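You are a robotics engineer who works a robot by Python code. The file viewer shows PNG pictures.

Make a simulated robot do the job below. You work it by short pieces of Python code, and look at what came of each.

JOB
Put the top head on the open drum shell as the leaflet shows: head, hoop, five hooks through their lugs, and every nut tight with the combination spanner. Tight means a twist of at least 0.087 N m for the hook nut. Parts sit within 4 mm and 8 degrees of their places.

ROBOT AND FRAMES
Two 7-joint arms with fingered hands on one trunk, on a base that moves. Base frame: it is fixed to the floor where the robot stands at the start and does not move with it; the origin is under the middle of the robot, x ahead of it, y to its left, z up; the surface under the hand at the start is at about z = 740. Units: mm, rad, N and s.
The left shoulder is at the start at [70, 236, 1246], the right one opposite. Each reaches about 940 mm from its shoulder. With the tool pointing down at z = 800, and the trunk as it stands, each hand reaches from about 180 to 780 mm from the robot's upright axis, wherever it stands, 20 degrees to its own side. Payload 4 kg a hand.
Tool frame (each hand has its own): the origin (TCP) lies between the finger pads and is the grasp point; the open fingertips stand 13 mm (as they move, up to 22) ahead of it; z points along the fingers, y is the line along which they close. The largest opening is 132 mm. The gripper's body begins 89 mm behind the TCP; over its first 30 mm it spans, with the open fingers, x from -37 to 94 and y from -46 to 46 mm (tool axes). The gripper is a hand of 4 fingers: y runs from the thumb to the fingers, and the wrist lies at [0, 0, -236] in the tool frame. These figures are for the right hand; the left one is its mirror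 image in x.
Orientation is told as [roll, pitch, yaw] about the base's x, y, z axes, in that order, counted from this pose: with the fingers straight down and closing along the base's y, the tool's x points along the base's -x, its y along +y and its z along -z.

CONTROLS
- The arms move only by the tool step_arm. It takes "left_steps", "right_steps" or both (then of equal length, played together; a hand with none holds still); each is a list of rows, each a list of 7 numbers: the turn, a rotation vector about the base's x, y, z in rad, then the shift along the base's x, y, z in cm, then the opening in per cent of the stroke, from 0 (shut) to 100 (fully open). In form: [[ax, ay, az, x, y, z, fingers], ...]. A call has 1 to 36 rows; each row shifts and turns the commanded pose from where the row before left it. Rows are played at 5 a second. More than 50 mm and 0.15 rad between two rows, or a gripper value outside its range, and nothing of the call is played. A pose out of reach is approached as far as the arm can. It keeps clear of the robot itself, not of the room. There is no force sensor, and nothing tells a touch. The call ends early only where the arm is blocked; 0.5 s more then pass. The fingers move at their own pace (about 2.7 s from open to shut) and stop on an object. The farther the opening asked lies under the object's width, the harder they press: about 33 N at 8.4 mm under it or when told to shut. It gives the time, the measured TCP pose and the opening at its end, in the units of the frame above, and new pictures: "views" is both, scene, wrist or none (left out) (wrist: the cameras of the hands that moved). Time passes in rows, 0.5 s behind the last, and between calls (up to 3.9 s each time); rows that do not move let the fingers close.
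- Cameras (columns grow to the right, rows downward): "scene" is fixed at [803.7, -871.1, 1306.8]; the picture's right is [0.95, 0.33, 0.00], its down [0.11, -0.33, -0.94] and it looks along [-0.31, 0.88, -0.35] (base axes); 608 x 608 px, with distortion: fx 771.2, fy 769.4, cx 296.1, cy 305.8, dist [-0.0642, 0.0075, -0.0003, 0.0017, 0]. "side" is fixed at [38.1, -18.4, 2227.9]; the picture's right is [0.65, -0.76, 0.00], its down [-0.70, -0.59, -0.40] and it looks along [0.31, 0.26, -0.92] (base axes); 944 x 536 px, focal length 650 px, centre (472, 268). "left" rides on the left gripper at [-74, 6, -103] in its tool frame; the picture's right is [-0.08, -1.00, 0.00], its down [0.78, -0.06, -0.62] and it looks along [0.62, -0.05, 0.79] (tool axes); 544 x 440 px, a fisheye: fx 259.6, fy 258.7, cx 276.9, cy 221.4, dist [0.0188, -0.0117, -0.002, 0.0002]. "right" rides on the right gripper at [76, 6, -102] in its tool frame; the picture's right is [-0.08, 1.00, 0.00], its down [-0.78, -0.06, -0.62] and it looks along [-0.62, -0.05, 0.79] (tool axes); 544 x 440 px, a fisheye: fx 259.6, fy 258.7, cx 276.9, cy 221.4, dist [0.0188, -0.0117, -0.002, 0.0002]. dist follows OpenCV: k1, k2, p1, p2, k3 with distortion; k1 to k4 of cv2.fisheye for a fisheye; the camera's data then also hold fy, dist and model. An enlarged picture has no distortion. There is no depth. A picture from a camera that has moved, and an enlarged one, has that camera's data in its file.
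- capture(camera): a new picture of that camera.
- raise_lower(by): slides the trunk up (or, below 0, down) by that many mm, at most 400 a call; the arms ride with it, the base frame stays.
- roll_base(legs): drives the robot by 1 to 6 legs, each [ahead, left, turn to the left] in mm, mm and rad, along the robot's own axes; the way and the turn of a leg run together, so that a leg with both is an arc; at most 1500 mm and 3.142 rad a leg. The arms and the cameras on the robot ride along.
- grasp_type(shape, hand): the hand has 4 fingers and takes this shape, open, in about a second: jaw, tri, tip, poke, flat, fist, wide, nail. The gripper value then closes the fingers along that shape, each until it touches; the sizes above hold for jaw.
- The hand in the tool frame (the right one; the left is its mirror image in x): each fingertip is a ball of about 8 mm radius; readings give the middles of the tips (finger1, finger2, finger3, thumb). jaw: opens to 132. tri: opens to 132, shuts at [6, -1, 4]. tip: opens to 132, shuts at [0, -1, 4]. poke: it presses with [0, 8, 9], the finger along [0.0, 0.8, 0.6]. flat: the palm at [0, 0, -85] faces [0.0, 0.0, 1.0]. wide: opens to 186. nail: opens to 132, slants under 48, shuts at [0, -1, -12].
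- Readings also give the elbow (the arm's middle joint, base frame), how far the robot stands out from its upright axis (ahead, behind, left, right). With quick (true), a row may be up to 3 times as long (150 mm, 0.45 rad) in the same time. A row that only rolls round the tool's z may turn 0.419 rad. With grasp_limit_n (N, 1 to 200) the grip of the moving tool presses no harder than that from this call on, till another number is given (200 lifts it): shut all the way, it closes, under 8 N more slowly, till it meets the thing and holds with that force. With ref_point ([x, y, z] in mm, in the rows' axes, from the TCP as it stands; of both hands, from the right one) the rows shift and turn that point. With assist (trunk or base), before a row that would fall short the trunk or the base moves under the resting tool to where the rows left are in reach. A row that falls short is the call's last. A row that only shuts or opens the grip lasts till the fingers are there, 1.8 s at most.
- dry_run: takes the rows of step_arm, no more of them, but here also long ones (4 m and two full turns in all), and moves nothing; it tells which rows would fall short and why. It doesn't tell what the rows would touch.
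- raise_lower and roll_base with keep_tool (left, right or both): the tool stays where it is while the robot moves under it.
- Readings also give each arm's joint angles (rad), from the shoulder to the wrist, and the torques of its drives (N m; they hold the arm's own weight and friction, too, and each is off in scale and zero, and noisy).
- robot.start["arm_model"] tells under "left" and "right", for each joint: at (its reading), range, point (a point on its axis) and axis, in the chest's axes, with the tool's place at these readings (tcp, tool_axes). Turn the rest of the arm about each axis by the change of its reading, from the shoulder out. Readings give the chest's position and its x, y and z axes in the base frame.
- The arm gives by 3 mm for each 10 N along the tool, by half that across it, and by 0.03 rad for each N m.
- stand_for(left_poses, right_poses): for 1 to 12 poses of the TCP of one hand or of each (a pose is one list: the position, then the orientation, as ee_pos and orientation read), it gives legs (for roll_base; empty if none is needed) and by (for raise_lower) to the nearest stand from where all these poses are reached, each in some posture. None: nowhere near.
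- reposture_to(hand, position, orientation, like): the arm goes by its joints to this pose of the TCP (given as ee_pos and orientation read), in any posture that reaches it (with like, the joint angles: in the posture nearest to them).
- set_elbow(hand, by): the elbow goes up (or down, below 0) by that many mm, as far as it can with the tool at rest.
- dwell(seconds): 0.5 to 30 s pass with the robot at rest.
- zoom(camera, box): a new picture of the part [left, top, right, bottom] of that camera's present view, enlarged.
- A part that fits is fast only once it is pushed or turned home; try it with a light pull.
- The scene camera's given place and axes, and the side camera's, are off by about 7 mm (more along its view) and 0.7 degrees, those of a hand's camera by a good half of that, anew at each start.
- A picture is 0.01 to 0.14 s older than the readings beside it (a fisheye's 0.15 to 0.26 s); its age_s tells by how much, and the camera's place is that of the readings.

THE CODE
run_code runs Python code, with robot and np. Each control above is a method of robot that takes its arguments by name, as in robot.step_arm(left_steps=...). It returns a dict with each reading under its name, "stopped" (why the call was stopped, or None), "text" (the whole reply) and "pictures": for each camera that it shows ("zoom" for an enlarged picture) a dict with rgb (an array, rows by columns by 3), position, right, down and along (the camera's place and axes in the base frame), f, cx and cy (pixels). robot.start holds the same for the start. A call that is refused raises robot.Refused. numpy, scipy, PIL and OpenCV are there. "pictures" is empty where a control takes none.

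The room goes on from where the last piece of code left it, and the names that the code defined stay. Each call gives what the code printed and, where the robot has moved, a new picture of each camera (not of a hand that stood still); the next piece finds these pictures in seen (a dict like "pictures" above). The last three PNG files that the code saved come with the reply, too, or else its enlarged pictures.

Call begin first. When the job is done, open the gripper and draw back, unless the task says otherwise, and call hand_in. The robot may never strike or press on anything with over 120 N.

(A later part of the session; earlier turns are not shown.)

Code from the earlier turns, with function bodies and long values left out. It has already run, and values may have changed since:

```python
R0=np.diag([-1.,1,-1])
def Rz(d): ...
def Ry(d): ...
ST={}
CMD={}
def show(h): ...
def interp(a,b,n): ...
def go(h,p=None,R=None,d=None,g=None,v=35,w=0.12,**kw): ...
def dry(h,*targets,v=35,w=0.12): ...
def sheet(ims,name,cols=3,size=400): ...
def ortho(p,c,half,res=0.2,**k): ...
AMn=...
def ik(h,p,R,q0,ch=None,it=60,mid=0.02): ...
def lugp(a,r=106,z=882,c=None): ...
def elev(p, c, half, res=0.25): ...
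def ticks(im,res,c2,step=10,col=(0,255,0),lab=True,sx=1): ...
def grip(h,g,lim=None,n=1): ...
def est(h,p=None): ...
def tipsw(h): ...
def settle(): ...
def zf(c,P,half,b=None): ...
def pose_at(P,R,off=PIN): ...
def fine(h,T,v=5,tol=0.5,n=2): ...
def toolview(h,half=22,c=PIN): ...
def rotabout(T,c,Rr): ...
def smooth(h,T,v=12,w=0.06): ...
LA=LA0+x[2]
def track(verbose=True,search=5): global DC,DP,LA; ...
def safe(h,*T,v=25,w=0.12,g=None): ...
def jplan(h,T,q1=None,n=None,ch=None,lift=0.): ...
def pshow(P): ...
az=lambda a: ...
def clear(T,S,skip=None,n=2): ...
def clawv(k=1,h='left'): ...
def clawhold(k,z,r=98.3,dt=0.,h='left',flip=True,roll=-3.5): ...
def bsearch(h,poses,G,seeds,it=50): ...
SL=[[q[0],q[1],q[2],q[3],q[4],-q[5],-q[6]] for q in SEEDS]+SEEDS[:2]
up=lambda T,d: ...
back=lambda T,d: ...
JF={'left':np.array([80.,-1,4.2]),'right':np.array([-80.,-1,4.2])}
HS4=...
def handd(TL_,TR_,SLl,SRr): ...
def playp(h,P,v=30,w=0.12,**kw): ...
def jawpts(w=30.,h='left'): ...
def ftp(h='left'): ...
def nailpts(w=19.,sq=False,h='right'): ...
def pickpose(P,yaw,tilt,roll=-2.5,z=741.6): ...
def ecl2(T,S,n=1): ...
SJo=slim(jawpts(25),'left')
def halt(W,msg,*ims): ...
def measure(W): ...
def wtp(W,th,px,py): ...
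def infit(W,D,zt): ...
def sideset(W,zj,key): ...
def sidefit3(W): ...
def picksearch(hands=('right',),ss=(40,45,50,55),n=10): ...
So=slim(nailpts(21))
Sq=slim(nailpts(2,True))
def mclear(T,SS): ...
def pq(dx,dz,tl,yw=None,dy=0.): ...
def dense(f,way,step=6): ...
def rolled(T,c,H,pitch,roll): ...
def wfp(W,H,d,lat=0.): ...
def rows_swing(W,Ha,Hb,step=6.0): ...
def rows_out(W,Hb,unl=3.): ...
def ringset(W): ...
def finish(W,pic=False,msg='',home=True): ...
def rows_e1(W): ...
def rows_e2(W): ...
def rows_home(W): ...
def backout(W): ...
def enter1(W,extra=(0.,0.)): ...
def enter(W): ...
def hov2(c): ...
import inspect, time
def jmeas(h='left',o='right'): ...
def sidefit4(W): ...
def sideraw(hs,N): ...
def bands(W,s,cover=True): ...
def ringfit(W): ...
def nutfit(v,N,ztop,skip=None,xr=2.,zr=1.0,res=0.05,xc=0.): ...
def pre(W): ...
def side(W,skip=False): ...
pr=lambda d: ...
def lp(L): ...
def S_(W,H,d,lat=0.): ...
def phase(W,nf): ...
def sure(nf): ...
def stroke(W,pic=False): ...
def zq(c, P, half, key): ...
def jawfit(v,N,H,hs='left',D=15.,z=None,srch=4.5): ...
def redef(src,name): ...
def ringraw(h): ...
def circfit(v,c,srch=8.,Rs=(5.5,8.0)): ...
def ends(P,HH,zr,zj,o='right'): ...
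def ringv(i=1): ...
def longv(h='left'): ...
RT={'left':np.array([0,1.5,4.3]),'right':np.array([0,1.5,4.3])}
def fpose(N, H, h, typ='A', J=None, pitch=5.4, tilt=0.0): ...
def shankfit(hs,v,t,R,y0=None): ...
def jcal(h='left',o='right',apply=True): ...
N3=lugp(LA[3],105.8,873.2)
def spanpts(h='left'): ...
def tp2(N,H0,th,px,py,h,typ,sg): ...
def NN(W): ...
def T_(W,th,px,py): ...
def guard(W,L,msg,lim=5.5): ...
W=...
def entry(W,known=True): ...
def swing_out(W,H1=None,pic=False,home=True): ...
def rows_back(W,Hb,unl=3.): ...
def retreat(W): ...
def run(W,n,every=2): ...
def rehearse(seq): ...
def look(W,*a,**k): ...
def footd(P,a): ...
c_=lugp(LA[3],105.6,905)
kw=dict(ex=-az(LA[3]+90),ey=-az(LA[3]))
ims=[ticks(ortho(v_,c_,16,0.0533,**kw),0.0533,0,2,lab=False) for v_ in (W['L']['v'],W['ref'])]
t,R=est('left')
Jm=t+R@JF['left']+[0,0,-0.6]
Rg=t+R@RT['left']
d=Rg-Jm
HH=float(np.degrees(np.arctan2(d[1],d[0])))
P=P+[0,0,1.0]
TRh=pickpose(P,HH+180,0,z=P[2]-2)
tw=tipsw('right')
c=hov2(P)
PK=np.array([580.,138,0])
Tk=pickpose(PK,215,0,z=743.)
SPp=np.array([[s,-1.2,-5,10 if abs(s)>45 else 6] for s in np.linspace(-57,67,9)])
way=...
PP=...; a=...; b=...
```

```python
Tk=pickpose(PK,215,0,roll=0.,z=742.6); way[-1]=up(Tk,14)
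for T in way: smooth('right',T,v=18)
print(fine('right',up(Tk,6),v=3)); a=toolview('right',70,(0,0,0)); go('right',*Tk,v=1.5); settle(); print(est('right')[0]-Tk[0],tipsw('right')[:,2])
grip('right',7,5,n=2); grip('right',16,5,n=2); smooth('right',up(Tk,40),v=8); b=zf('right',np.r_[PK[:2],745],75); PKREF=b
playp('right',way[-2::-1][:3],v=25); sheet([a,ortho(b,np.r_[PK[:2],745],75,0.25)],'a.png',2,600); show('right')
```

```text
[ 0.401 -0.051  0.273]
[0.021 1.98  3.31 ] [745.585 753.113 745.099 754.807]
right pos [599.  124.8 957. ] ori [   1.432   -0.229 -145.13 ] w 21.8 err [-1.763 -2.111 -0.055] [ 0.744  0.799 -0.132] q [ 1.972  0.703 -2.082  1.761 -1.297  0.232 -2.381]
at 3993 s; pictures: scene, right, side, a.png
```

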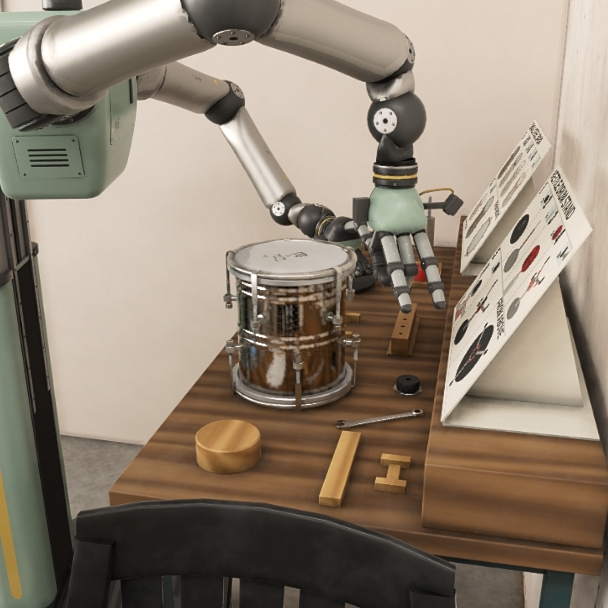

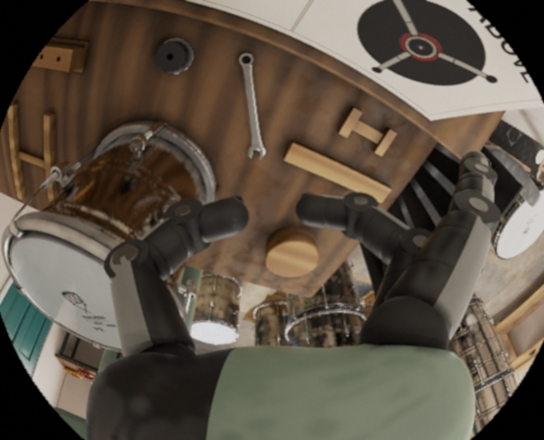

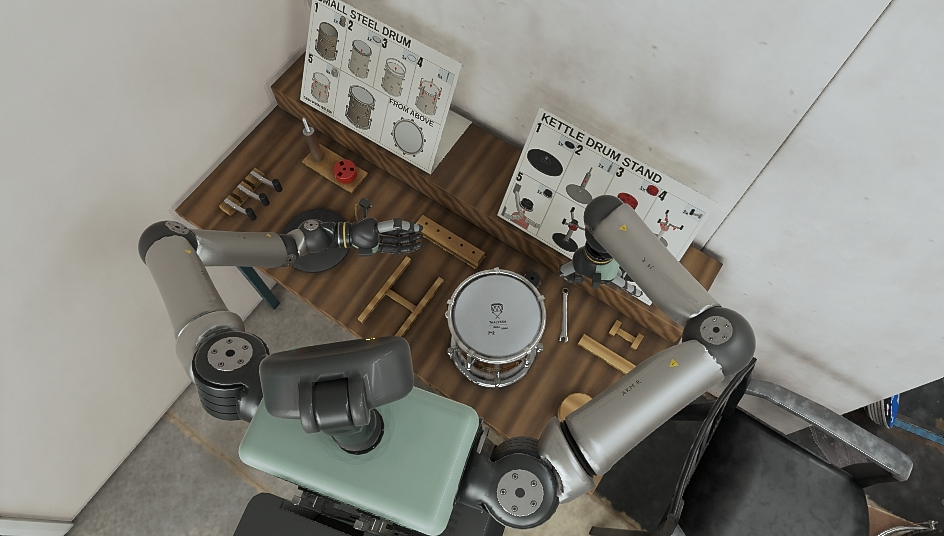

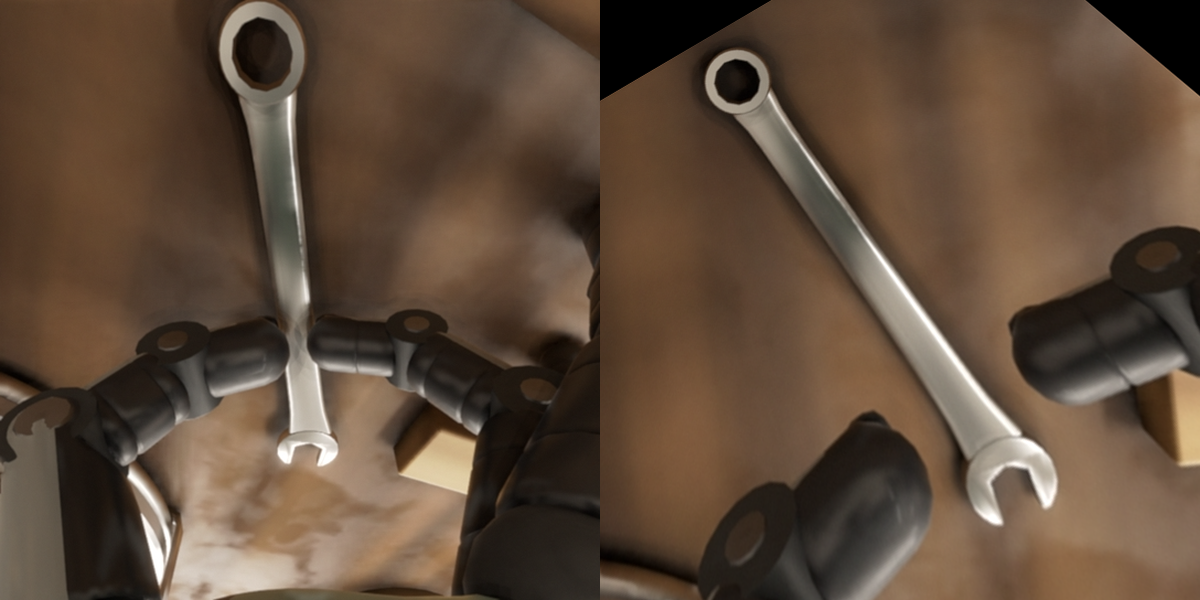

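```python
SJs={h:jawpts(3.,h) for h in ('left','right')}
def rubpose(N,L,tilt,flip,s=0.,off=0.,yb=8.):
    # outer finger's ball beside the nut: s along the turning way, off: from the nut's axis less 13.4
    R=Rz(L)@Ry(tilt)@Rz(180 if flip else 0)@R0; n=az(L-90 if flip else L+90); t=Rz(90)@n
    return pose_at(N+n*(13.4+off)+t*s,R,np.array([-23. if flip else 23.,yb,5.]))
def rubclear(k,h,L,tilt,flip,z=871.):
    N=lugp(LA[k],106.,z); S=SJs[h]; act=np.linalg.norm(S[:,:3]-[-23. if flip else 23.,8,5],axis=1)<3; m=[]
    for s,off in ((-10,-4),(10,-4),(0,0),(-10,3),(10,3)):
        T=rubpose(N,L,tilt,flip,s,off); m+=[clear(T,S[~act],skip=None,n=1)[0],ecl2(T,S)[0],(clear(T,S[act],skip=k,n=1)[0][0]+3,'ball',0)]
    return min(m)
st_=np.array([[*ST['robot x, y, heading'][:2],ST['chest position'][2],np.degrees(ST['robot x, y, heading'][2])]]); q0=np.array(ST['left_joint angles']); print(st_,q0)
res=[]
for flip in (True,False):
    for dL in range(-45,76,15):
        for tilt in (30,45,60,75,90):
            m=rubclear(3,'left',LA[3]+dL,tilt,flip)
            if m[0]>1:
                sd=[q0+[0,0,0,0,0,0,e] for e in (0,1.57,3.1,4.5)]; M,Q=bsearch('left',[rubpose(N3,LA[3]+dL,tilt,flip)],st_,sd,40)
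                if M[0]>0: print(flip,dL,tilt,m,round(M[0],2),Q[0,0].round(1))
print(AMn['left']['rng'].round(2).tolist())
```

```text
[[   4.3    171.7   1245.1     20.168]] [ 1.154  0.99  -2.122  1.562  0.675  0.586 -1.916]
True 15 30 (1.8, 'hook3', 1) 0.46 [ 1.6  0.1 -2.1  1.1 -1.   0.8  1.8]
True 30 30 (1.8, 'lug3', 48) 0.55 [ 1.6  0.2 -2.   1.3 -0.9  0.6  2.1]
True 30 45 (1.8, 'lug3', 48) 0.58 [ 1.5  0.3 -1.9  1.1 -0.9  0.8  2. ]
True 30 60 (1.6, 'bead', 15) 0.57 [ 1.4  0.2 -2.   0.9 -0.8  1.1  1.9]
True 45 30 (1.6, 'lug3', 48) 0.6 [ 1.6  0.4 -1.9  1.5 -0.9  0.4  2.4]
True 45 45 (1.7, 'lug3', 48) 0.67 [ 1.5  0.4 -1.9  1.4 -0.7  0.6  2.3]
False -15 30 (1.8, 'hook3', 1) 0.02 [ 1.7 -0.3 -2.6  0.8 -0.9  1.2 -1.7]
[[-1.15, 2.97], [-0.4, 2.57], [-2.57, 2.57], [0.03, 2.51], [-1.47, 1.47], [-2.01, 2.01], [-3.0, 3.0]]
at 3993 s; pictures: none, as the robot has not moved
```

```python
SQ={h:nailpts(2,True,h) for h in ('left','right')}; oth={'left':'right','right':'left'}
def rubclear(k,h,L,tilt,flip,z=871.):
    N=lugp(LA[k],106.,z); S=SJs[h]; act=np.linalg.norm(S[:,:3]-[-23. if flip else 23.,8,5],axis=1)<3; m=[]; o=oth[h]; Tc_=clawhold(k,962,r=100.3,h=o,flip=(o=='right'))
    for s,off in ((-8.5,-3),(8.5,-3),(0,0),(-8.5,3),(8.5,3)):
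        T=rubpose(N,L,tilt,flip,s,off); m+=[clear(T,S[~act],skip=None,n=1)[0],(ecl2(T,S)[0][0]-10,*ecl2(T,S)[0][1:]),(clear(T,S[act],skip=k,n=1)[0][0]+3,'ball',0),(round(handd(T,Tc_,S,SQ[o])-12,1),'hand',0)]
    return min(m)
GEO={}
for h in ('left','right'):
    for flip in (True,False):
        for dL in range(-60,61,10):
            for tilt in (30,45,60,75,90):
                m=rubclear(0,h,LA[0]+dL,tilt,flip)
                if m[0]>1.5: GEO.setdefault((h,flip),[]).append((dL,tilt,m[0]))
for k_,v in GEO.items(): print(k_,v)
print(SL,HS4)
```

```text
('left', True) [(20, 60, 2.3), (30, 60, 2.2)]
('left', False) [(-30, 45, 1.9), (-30, 60, 2.2), (-20, 45, 2.0), (-20, 60, 2.3)]
('right', True) [(20, 45, 2.0), (20, 60, 2.3), (30, 45, 1.9), (30, 60, 2.2)]
('right', False) [(-30, 60, 2.2), (-20, 60, 2.3)]
[[1.8, 0.3, -2.0, 1.8, -1.1, -0.1, -0.0], [1.2, 1.0, -1.4, 1.8, -0.8, -0.2, 0.5], [2.0, 0.6, -1.6, 1.2, -1.0, 1.0, -1.5], [2.0, 0.6, -1.6, 1.2, -1.0, -1.0, 1.5], [1.8, 0.3, -2.0, 1.8, -1.1, 0.1, 0.0], [1.2, 1.0, -1.4, 1.8, -0.8, 0.2, -0.5]] [[0.3, 0.3, -0.8, 1.6, 0.5, 0, 0], [0.9, 0.8, -1.5, 1.7, 0.2, 0.5, 0.9], [0.9, 0.8, -1.5, 1.7, 0.2, 0.5, -2.0], [0.0, 0.3, -1.0, 1.6, 1.0, -0.3, -2.5]]
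at 3993 s; pictures: none, as the robot has not moved
```

```python
import itertools
SD=[[1.6,0.3,-2.0,1.3,-0.9,w,r] for w in (0.7,-0.5) for r in (-2.2,0,2.2)]+[[0.6,0.5,-1.2,1.7,0.3,0.5,r] for r in (-2,0,2)]
def rubsearch(k,G,n=3):
    out=[]; N=lugp(LA[k],106.,871); G=np.array(G,float); MC={}
    for o in ('left','right'): MC[o]=bsearch(o,[clawhold(k,962,h=o,flip=(o=='right'))],G,SD[:6],35)
    for (h,flip),v in GEO.items():
        for dL,tilt,_ in v:
            good=MC[oth[h]][0]>0.1
            if not good.any(): continue
            M,Q=bsearch(h,[rubpose(N,LA[k]+dL,tilt,flip)],G[good],SD,35)
            for i,gi in enumerate(np.where(good)[0]):
                if M[i]>0.1: out.append((round(min(M[i],MC[oth[h]][0][gi]*1.5),2),h,flip,dL,tilt,G[gi].tolist(),Q[i,0].round(1).tolist(),MC[oth[h]][1][gi,0].round(1).tolist()))
    out.sort(key=lambda r:-r[0]); return out
t0=time.time(); RS={}
G=[list(st_[0])]+[[x,y,z,hd] for x in (-200,-100,0) for y in (120,260,400) for z in (1240,) for hd in (-35,-10,15)]
for k in range(5):
    RS[k]=rubsearch(k,G); here=[r for r in RS[k] if r[5]==G[0]]; print(k,time.time()-t0); print(*RS[k][:3],sep='\n'); print(' here',*here[:2],sep='\n  ')
```

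```text
0 1.9484431743621826
(np.float64(0.57), 'right', True, 20, 45, [-200.0, 400.0, 1240.0, -35.0], [0.9, 0.4, -1.3, 1.8, -0.7, -0.6, -0.2], [2.0, 0.5, -2.1, 1.8, -1.1, 0.3, 2.0])
(np.float64(0.57), 'right', True, 20, 60, [-200.0, 400.0, 1240.0, -35.0], [0.6, 0.5, -1.1, 1.8, -0.4, -0.5, -0.7], [2.0, 0.5, -2.1, 1.8, -1.1, 0.3, 2.0])
(np.float64(0.57), 'right', True, 30, 45, [-200.0, 400.0, 1240.0, -35.0], [1.1, 0.5, -1.4, 1.8, -0.7, -0.3, -0.3], [2.0, 0.5, -2.1, 1.8, -1.1, 0.3, 2.0])
 here
  (np.float64(0.13), 'right', True, 20, 60, [4.3, 171.7, 1245.1, 20.168114388604977], [-0.7, 0.4, -1.1, 2.4, 1.1, -0.2, -2.0], [2.0, -0.0, -1.8, 2.2, -1.0, 0.2, 1.9])
1 4.211049795150757
(np.float64(0.62), 'right', False, -30, 60, [0.0, 400.0, 1240.0, -35.0], [0.7, 0.8, -1.0, 1.8, -0.7, 0.2, 2.3], [2.1, 0.1, -2.1, 1.8, -1.0, 0.4, -2.6])
(np.float64(0.62), 'right', False, -20, 60, [0.0, 400.0, 1240.0, -35.0], [1.0, 0.8, -1.4, 1.7, -0.7, 0.4, 2.3], [2.1, 0.1, -2.1, 1.8, -1.0, 0.4, -2.6])
(np.float64(0.51), 'right', True, 20, 45, [0.0, 400.0, 1240.0, -35.0], [1.5, 0.3, -2.0, 1.3, -1.0, 0.9, -1.3], [2.1, 0.1, -2.1, 1.8, -1.0, 0.4, -2.6])
 here
2 6.582120895385742
(np.float64(0.42), 'right', False, -30, 60, [0.0, 120.0, 1240.0, 15.0], [1.3, 0.8, -1.8, 1.4, -0.7, 0.8, 2.1], [2.0, -0.1, -2.1, 1.5, -1.1, 0.4, -2.3])
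(np.float64(0.42), 'right', False, -30, 60, [0.0, 260.0, 1240.0, -10.0], [1.4, 0.1, -2.1, 0.8, -0.9, 1.3, 1.7], [2.1, 0.1, -2.1, 1.7, -1.0, 0.4, -1.9])
(np.float64(0.42), 'right', False, -20, 60, [0.0, 120.0, 1240.0, 15.0], [1.4, 0.6, -1.9, 1.2, -0.8, 1.0, 1.9], [2.0, -0.1, -2.1, 1.5, -1.1, 0.4, -2.3])
 here
3 8.931247234344482
(np.float64(0.64), 'left', True, 20, 60, [0.0, 400.0, 1240.0, -10.0], [1.3, 0.6, -1.7, 1.4, -0.6, 0.7, 2.2], [2.1, 0.1, -2.1, 1.8, -1.0, 0.4, -2.4])
(np.float64(0.64), 'left', True, 30, 60, [0.0, 400.0, 1240.0, -10.0], [1.1, 0.7, -1.5, 1.6, -0.7, 0.5, 2.3], [2.1, 0.1, -2.1, 1.8, -1.0, 0.4, -2.4])
(np.float64(0.6), 'left', True, 30, 60, [0.0, 260.0, 1240.0, 15.0], [1.3, 0.3, -1.9, 1.1, -0.7, 0.9, 2.1], [2.1, 0.3, -2.2, 1.9, -1.1, 0.3, -2.1])
 here
  (np.float64(0.58), 'left', True, 30, 60, [4.3, 171.7, 1245.1, 20.168114388604977], [1.4, 0.2, -2.0, 0.9, -0.8, 1.1, 1.9], [2.1, 0.2, -2.2, 1.8, -1.1, 0.4, -2.0])
  (np.float64(0.3), 'left', True, 20, 60, [4.3, 171.7, 1245.1, 20.168114388604977], [1.4, 0.0, -2.3, 0.7, -0.7, 1.4, 1.9], [2.1, 0.2, -2.2, 1.8, -1.1, 0.4, -2.0])
4 11.131288528442383
(np.float64(0.59), 'left', False, -30, 60, [-100.0, 400.0, 1240.0, -10.0], [0.8, 0.9, -1.2, 1.9, -0.6, 0.2, -0.8], [2.0, 0.2, -2.0, 1.8, -1.1, 0.3, 2.6])
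(np.float64(0.58), 'left', False, -30, 45, [-200.0, 400.0, 1240.0, -10.0], [1.3, 0.7, -1.7, 1.6, -0.6, 0.3, -0.6], [2.0, 0.0, -2.1, 1.4, -1.1, 0.4, 2.3])
(np.float64(0.58), 'left', False, -30, 45, [-100.0, 400.0, 1240.0, -10.0], [1.0, 0.8, -1.3, 1.9, -0.9, -0.0, -0.6], [2.0, 0.2, -2.0, 1.8, -1.1, 0.3, 2.6])
 here
  (np.float64(0.29), 'left', False, -30, 45, [4.3, 171.7, 1245.1, 20.168114388604977], [1.4, 0.8, -1.9, 1.9, -0.7, 0.4, -0.9], [2.2, 0.0, -2.1, 2.1, -0.8, 0.3, -2.8])
  (np.float64(0.29), 'left', False, -30, 60, [4.3, 171.7, 1245.1, 20.168114388604977], [1.1, 0.8, -1.6, 1.7, -0.8, 0.6, -1.1], [2.2, 0.0, -2.1, 2.1, -0.8, 0.3, -2.8])
at 3993 s; pictures: none, as the robot has not moved
```

```python
print(rubclear(3,'left',LA[3]+30,60,True),rubclear(3,'left',LA[3]+30,67,True),rubclear(3,'left',LA[3]+36,60,True))
Nr=lugp(LA[3],106.,872); Lr=LA[3]+30; Tr0=rubpose(Nr+az(Lr+20)*130+[0,0,70],Lr+15,55,True)
safe('left',up(CMD['left'],110),v=20); settle()
q1=ik('left',*Tr0,np.array([1.4,0.3,-2.0,1.0,-0.8,1.0,2.0]),None,it=100); print(q1)
PP=jplan('left',Tr0,q1[0]); pshow(PP[::2]); print(min(clear(T,SJo,n=1)[0] for T in PP),min(ecl2(T,SJo)[0] for T in PP),min(handd(T,CMD['right'],SJo,So) for T in PP)); print(dry('left',*PP))
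```

```text
(2.2, 'lug3', 48) (0.8, 'bead', 15) (2.0, 'bead', 15)
(array([ 1.447,  0.616, -1.718,  1.232, -1.031,  0.903,  1.939]), np.float64(6.36466538615388e-13), np.float64(0.4350296398162201))
[479. 508. 981.] z [ 0.66 -0.74 -0.13] x [-0.71 -0.67  0.21] wrist [ 324.  683. 1011.]
[489. 498. 955.] z [ 0.58 -0.78 -0.24] x [-0.51 -0.57  0.64] wrist [ 352.  682. 1010.]
[496. 490. 934.] z [ 0.49 -0.8  -0.33] x [-0.12 -0.44  0.89] wrist [ 379.  680. 1012.]
[500. 485. 918.] z [ 0.41 -0.81 -0.42] x [ 0.36 -0.27  0.89] wrist [ 404.  676. 1016.]
[502. 479. 908.] z [ 0.32 -0.82 -0.48] x [ 0.77 -0.08  0.63] wrist [ 427.  672. 1022.]
[502. 474. 904.] z [ 0.23 -0.82 -0.53] x [0.97 0.14 0.2 ] wrist [ 449.  666. 1030.]
[500. 467. 906.] z [ 0.14 -0.81 -0.56] x [ 0.89  0.35 -0.29] wrist [ 468.  659. 1039.]
[497. 457. 913.] z [ 0.05 -0.81 -0.58] x [ 0.54  0.51 -0.67] wrist [ 484.  650. 1050.]
[491. 446. 926.] z [-0.03 -0.82 -0.57] x [ 0.02  0.57 -0.82] wrist [ 498.  639. 1061.]
(111.1, 'hoop', 63) (97.0, 'block', 15) 247.36622271023225
every row is in reach
left fingertips at the last pose, as now bent (base frame): [[509.0, 427.0, 942.0], [510.0, 440.0, 924.0], [511.0, 453.0, 905.0], [469.0, 443.0, 924.0]]
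at 3995 s; pictures: scene, left, side
```

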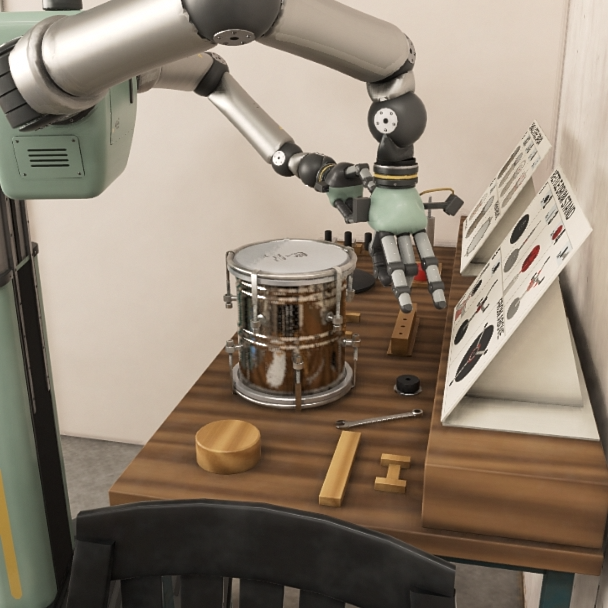

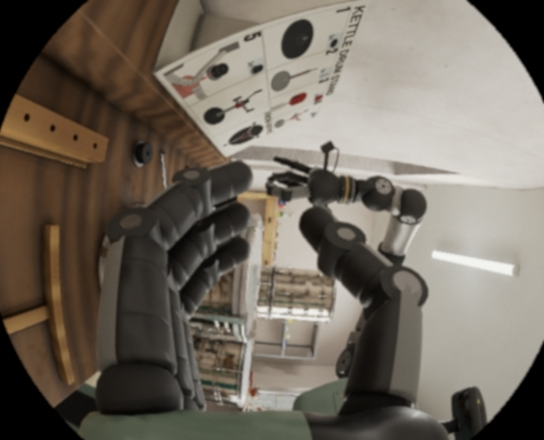

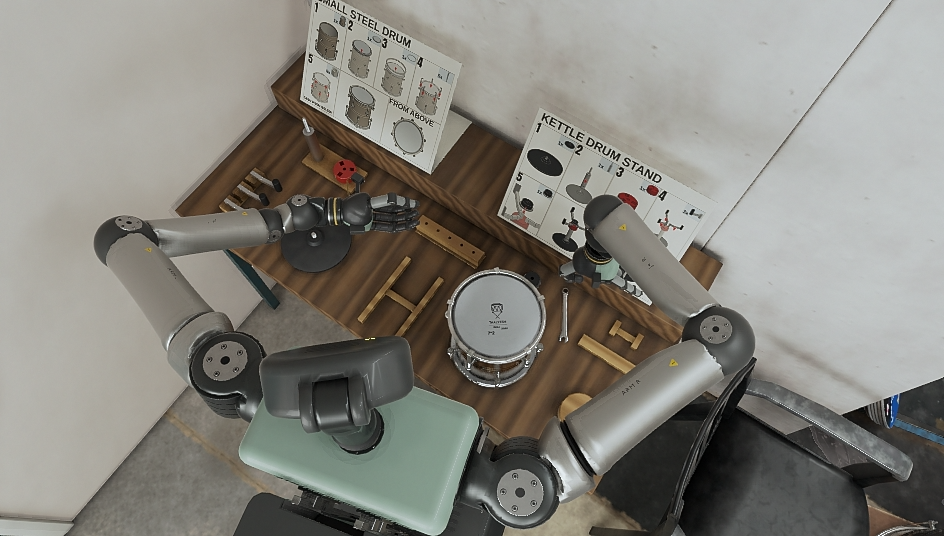

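```python
playp('left',PP,v=25,w=0.14); grip('left',0,4,n=2); settle(); ftp(); show('left')
Tc=clawhold(3,962,r=100.3,dt=-4,h='right',flip=True,roll=-3.0); grip('right',16,7)
safe('right',up(CMD['right'],55),up(Tc,50),v=22); print(fine('right',up(Tc,14),v=8))
sheet([clawv(3,'right'),zf('left',lugp(LA[3],102,962),25),zf('scene',lugp(LA[3],106,876),20)],'a.png',3,520)
```

```text
left w 0.0 fy [ 4.5  8.2  4.5 -5.5] fz [4.9 5.9 4.8 3. ] fx [-23.4  -0.1  21.7   0.3]
left pos [490.5 444.9 926.6] ori [  0.859 -55.004 -93.22 ] w 0.0 err [-0.474 -1.054  0.573] [-0.027 -0.492 -0.333] q [ 1.391  0.611 -1.593  1.215 -1.154  0.838  1.861]
[0.057 0.61  0.567]
at 4013 s; pictures: scene, right, left, side, a.png
```

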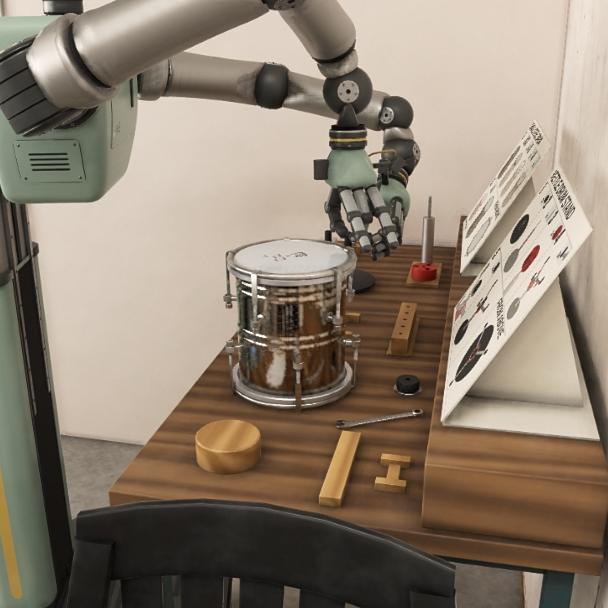

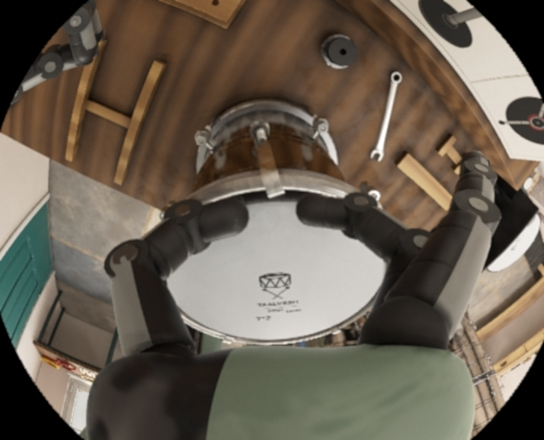

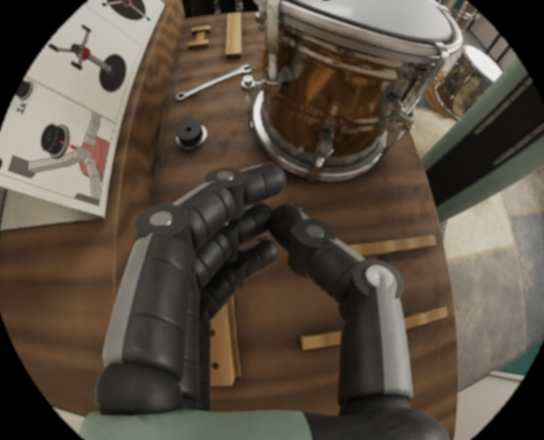

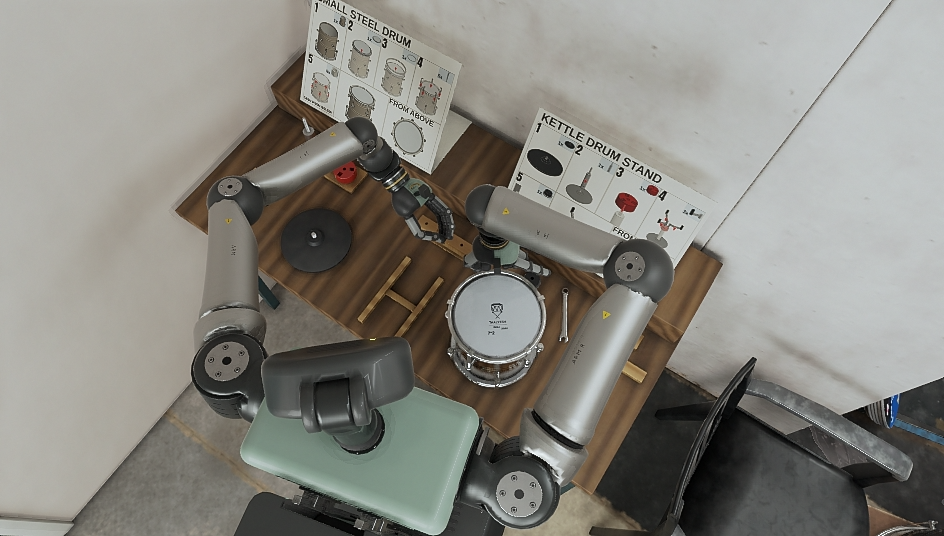

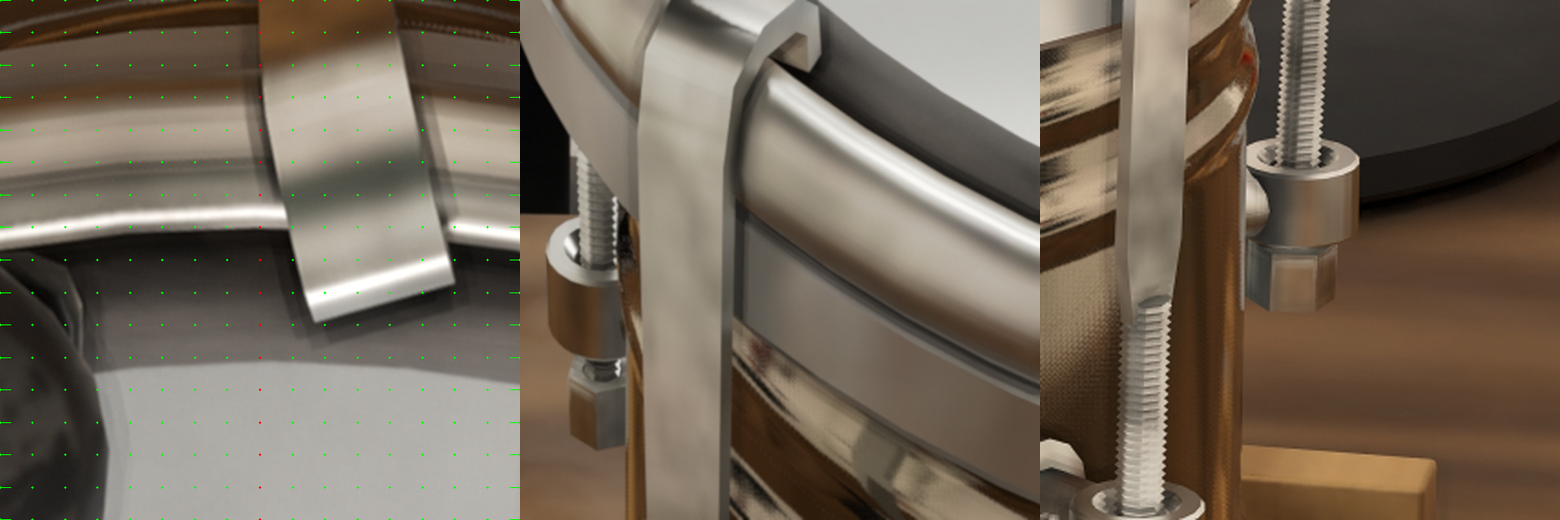

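```python
def ch_(k,dt,yaw=0.,z=962,h='right',r=100.3):
    T=clawhold(k,z,r=r,dt=dt,h=h,flip=(h=='right'),roll=-3.0); return rotabout(T,lugp(LA[k],r,z)+dt*az(LA[k]+90),Rz(yaw))
print(fine('right',ch_(3,-6.0,10),v=3)); ims=[clawv(3,'right')]; grip('right',0,7,n=3); ims.append(clawv(3,'right'))
smooth('right',ch_(3,0.,-3,z=962.3),v=1,w=0.03); ims.append(clawv(3,'right')); ftp('right')
sheet(ims,'a.png',3,500)
```

```text
[ 0.751 -1.072 -0.165]
right w 1.6 fy [ 78.7   8.1  78.6 -12.9] fz [  4.  -10.4   3.4 -11.5] fx [ 23.7  -0.1 -22.3   0.4]
at 4023 s; pictures: scene, right, side, a.png
```

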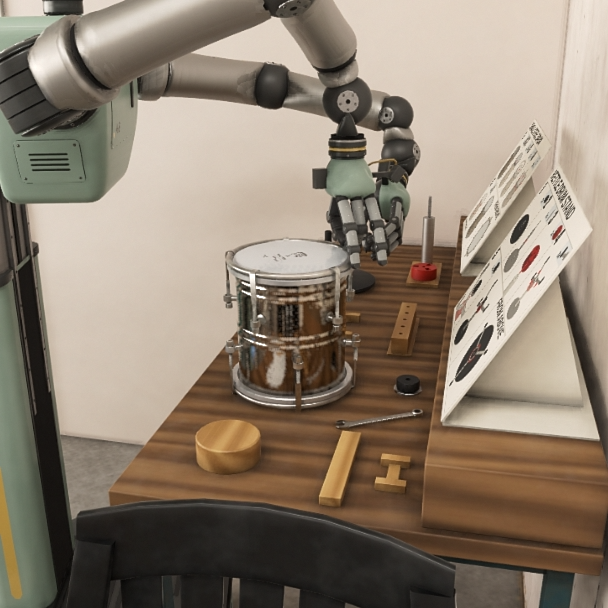

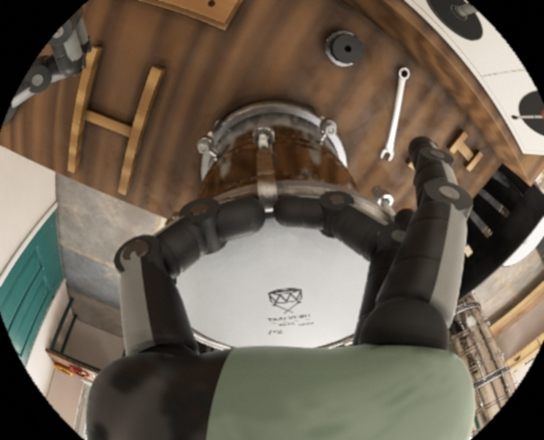

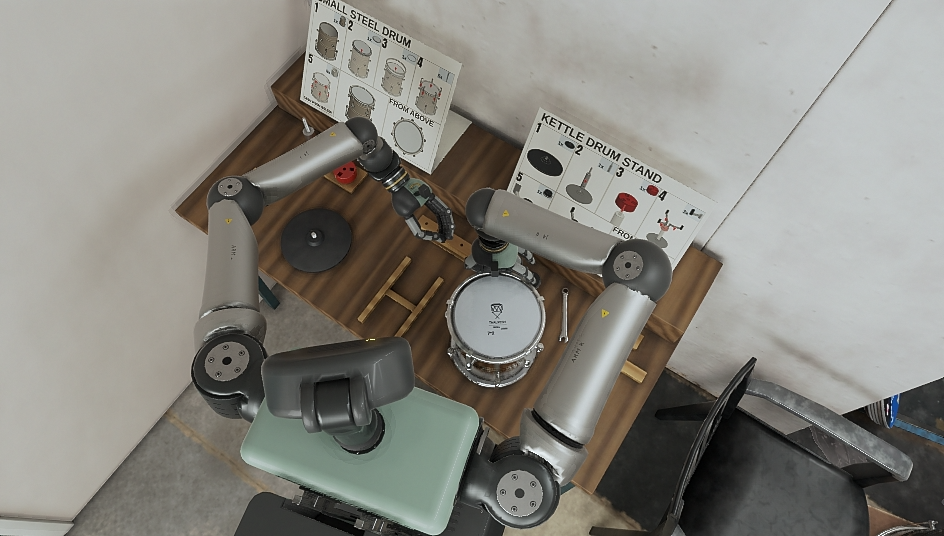

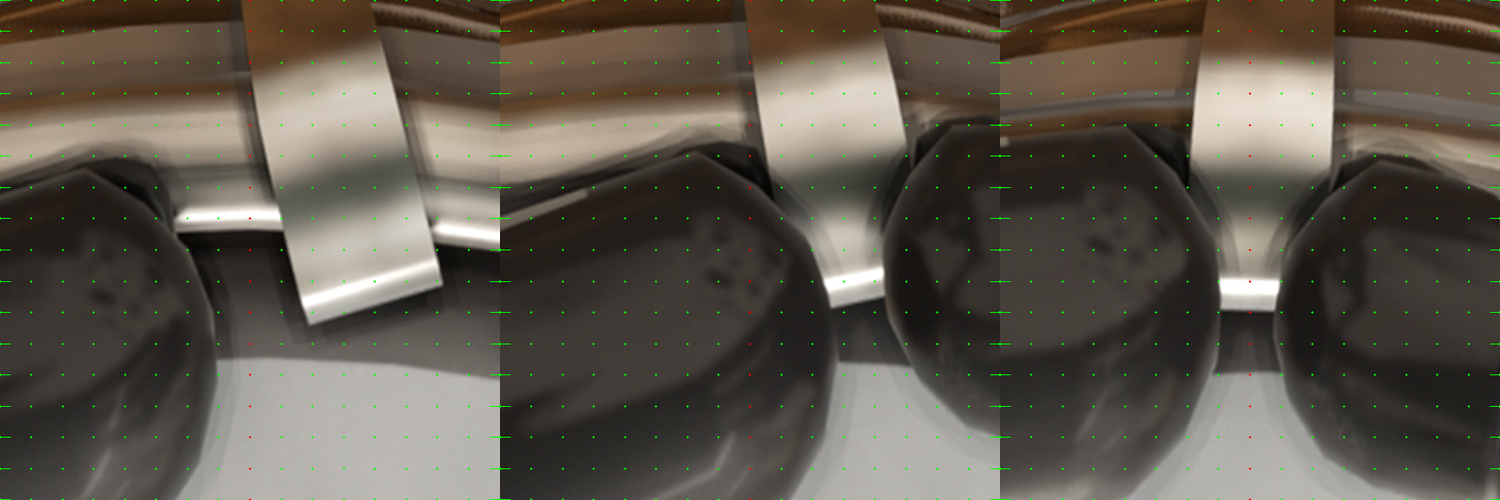

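```python
track(); Nr=lugp(LA[3],105.8,871.8); Lr=LA[3]+28; RP=lambda s,off,dz=0.: rubpose(Nr+[0,0,dz],Lr,58,True,s,off,yb=4.5)
way=[RP(60,10,10),RP(25,8),RP(0,5)]; PP=[]; a=CMD['left']
for b in way: PP+=interp(a,b,6); a=b
print(min(clear(T,SJs['left'],n=1)[0] for T in PP),min(handd(T,CMD['right'],SJs['left'],SQ['right']) for T in PP),dry('left',*way))
playp('left',way[:2],v=12); print(fine('left',way[2],v=5))
def rv(h='left',o='right',n=None):
    n=az(Lr-90); t=Rz(90)@n
    return [ticks(ortho(zf(o,Nr,30),Nr,24,0.08,ex=n,ey=-t),0.08,0,2,lab=False),ticks(elev(zf('scene',Nr,26),Nr,24,0.08),0.08,Nr[2],2),ticks(elev(zf(h,Nr,26),Nr,24,0.08),0.08,Nr[2],2)]
sheet(rv(),'a.png',3,560); print(tipsw('left')[0]-Nr)
```

```text
drum [413.472 227.012   0.883] change [-0.083  0.015  0.015] res 0.04 [0.79, 0.85, 0.92]
(8.1, 'lug3', 48) 42.28286040971589 every row is in reach
left fingertips at the last pose, as now bent (base frame): [[508.0, 292.0, 872.0], [514.0, 303.0, 853.0], [515.0, 315.0, 833.0], [504.0, 308.0, 854.0]]
[ 0.155  0.221 -0.191]
[17.417 -5.88   0.255]
at 4030 s; pictures: scene, left, side, a.png
```

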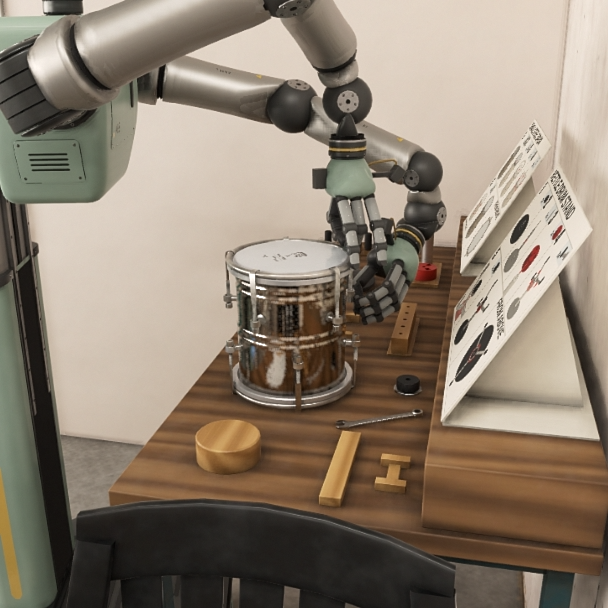

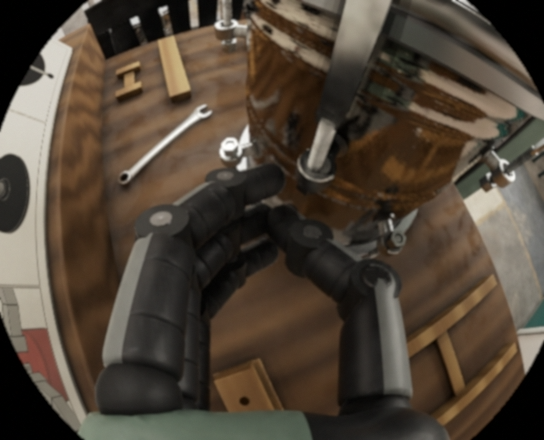

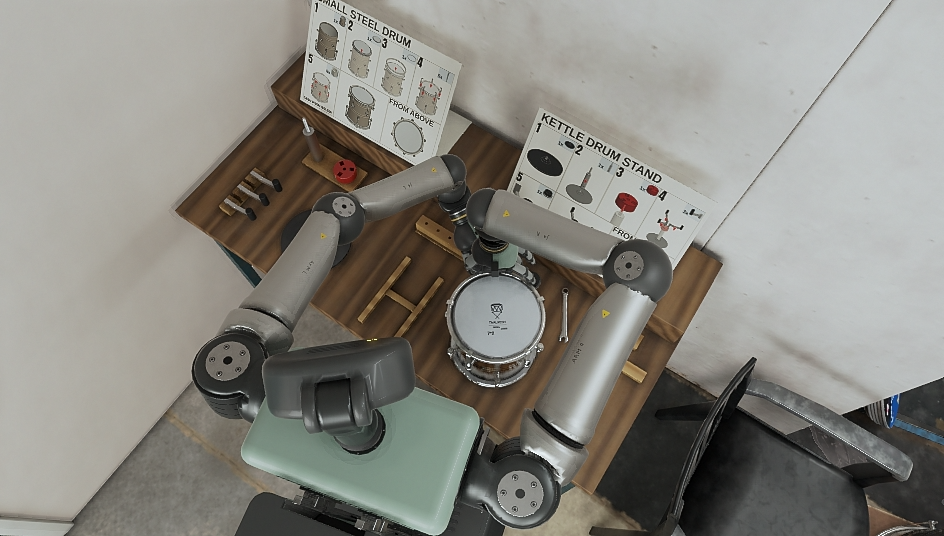

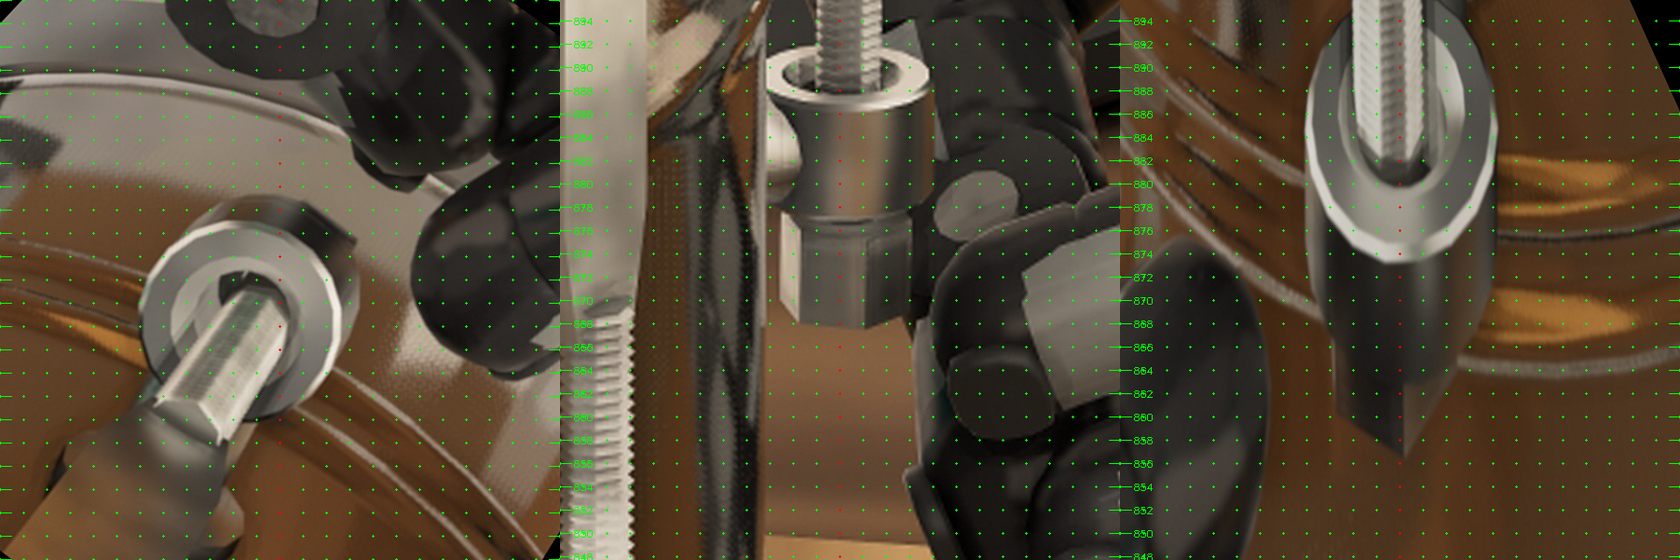

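```python
def nsc(N,half=12): return ticks(elev(zf('scene',N,half+3),N,half,half/200),half/200,N[2],2)
ims=[nsc(Nr+[0,0,3])]; tv=[]
go('left',*RP(-8,3),v=3)
for s,off in [(-8,-3),(-8,-4.5),(-5,-4.5),(-2,-4.5),(1,-4.5),(4,-4.5),(7,-4.5),(10,-4.5),(11,3)]:
    go('left',*RP(s,off),v=1.5); settle(); b=tipsw('left')[0]-Nr; print(s,off,np.array(ST['left_fingertips'])[0],round(np.hypot(*b[:2]),1),round(b[2],1))
    ims.append(nsc(Nr+[0,0,3])); tv.append(ortho(zf('right',Nr,24),Nr,18,0.1,ex=az(Lr-90),ey=-az(Lr)))
sheet(ims,'a.png',5,330); sheet(tv+[clawv(3,'right')],'b.png',5,330); track()
```

```text
-8 -3 [-23.4   4.5   4.9] 13.0 0.5
-8 -4.5 [-23.4   4.5   4.9] 12.3 0.7
-5 -4.5 [-23.4   4.5   4.9] 11.3 0.4
-2 -4.5 [-23.1   5.8   4.3] 9.4 0.6
1 -4.5 [-23.1   5.8   4.3] 10.5 0.5
4 -4.5 [-23.1   5.8   4.3] 10.6 0.4
7 -4.5 [-23.1   5.8   4.3] 13.3 -0.4
10 -4.5 [-22.5   5.4   4.8] 14.4 0.2
11 3 [-22.5   5.4   4.8] 20.1 1.1
drum [413.458 227.022   0.885] change [-0.014  0.01   0.001] res 0.05 [0.8, 0.85, 0.92]
at 4043 s; pictures: scene, left, side, a.png, b.png
```

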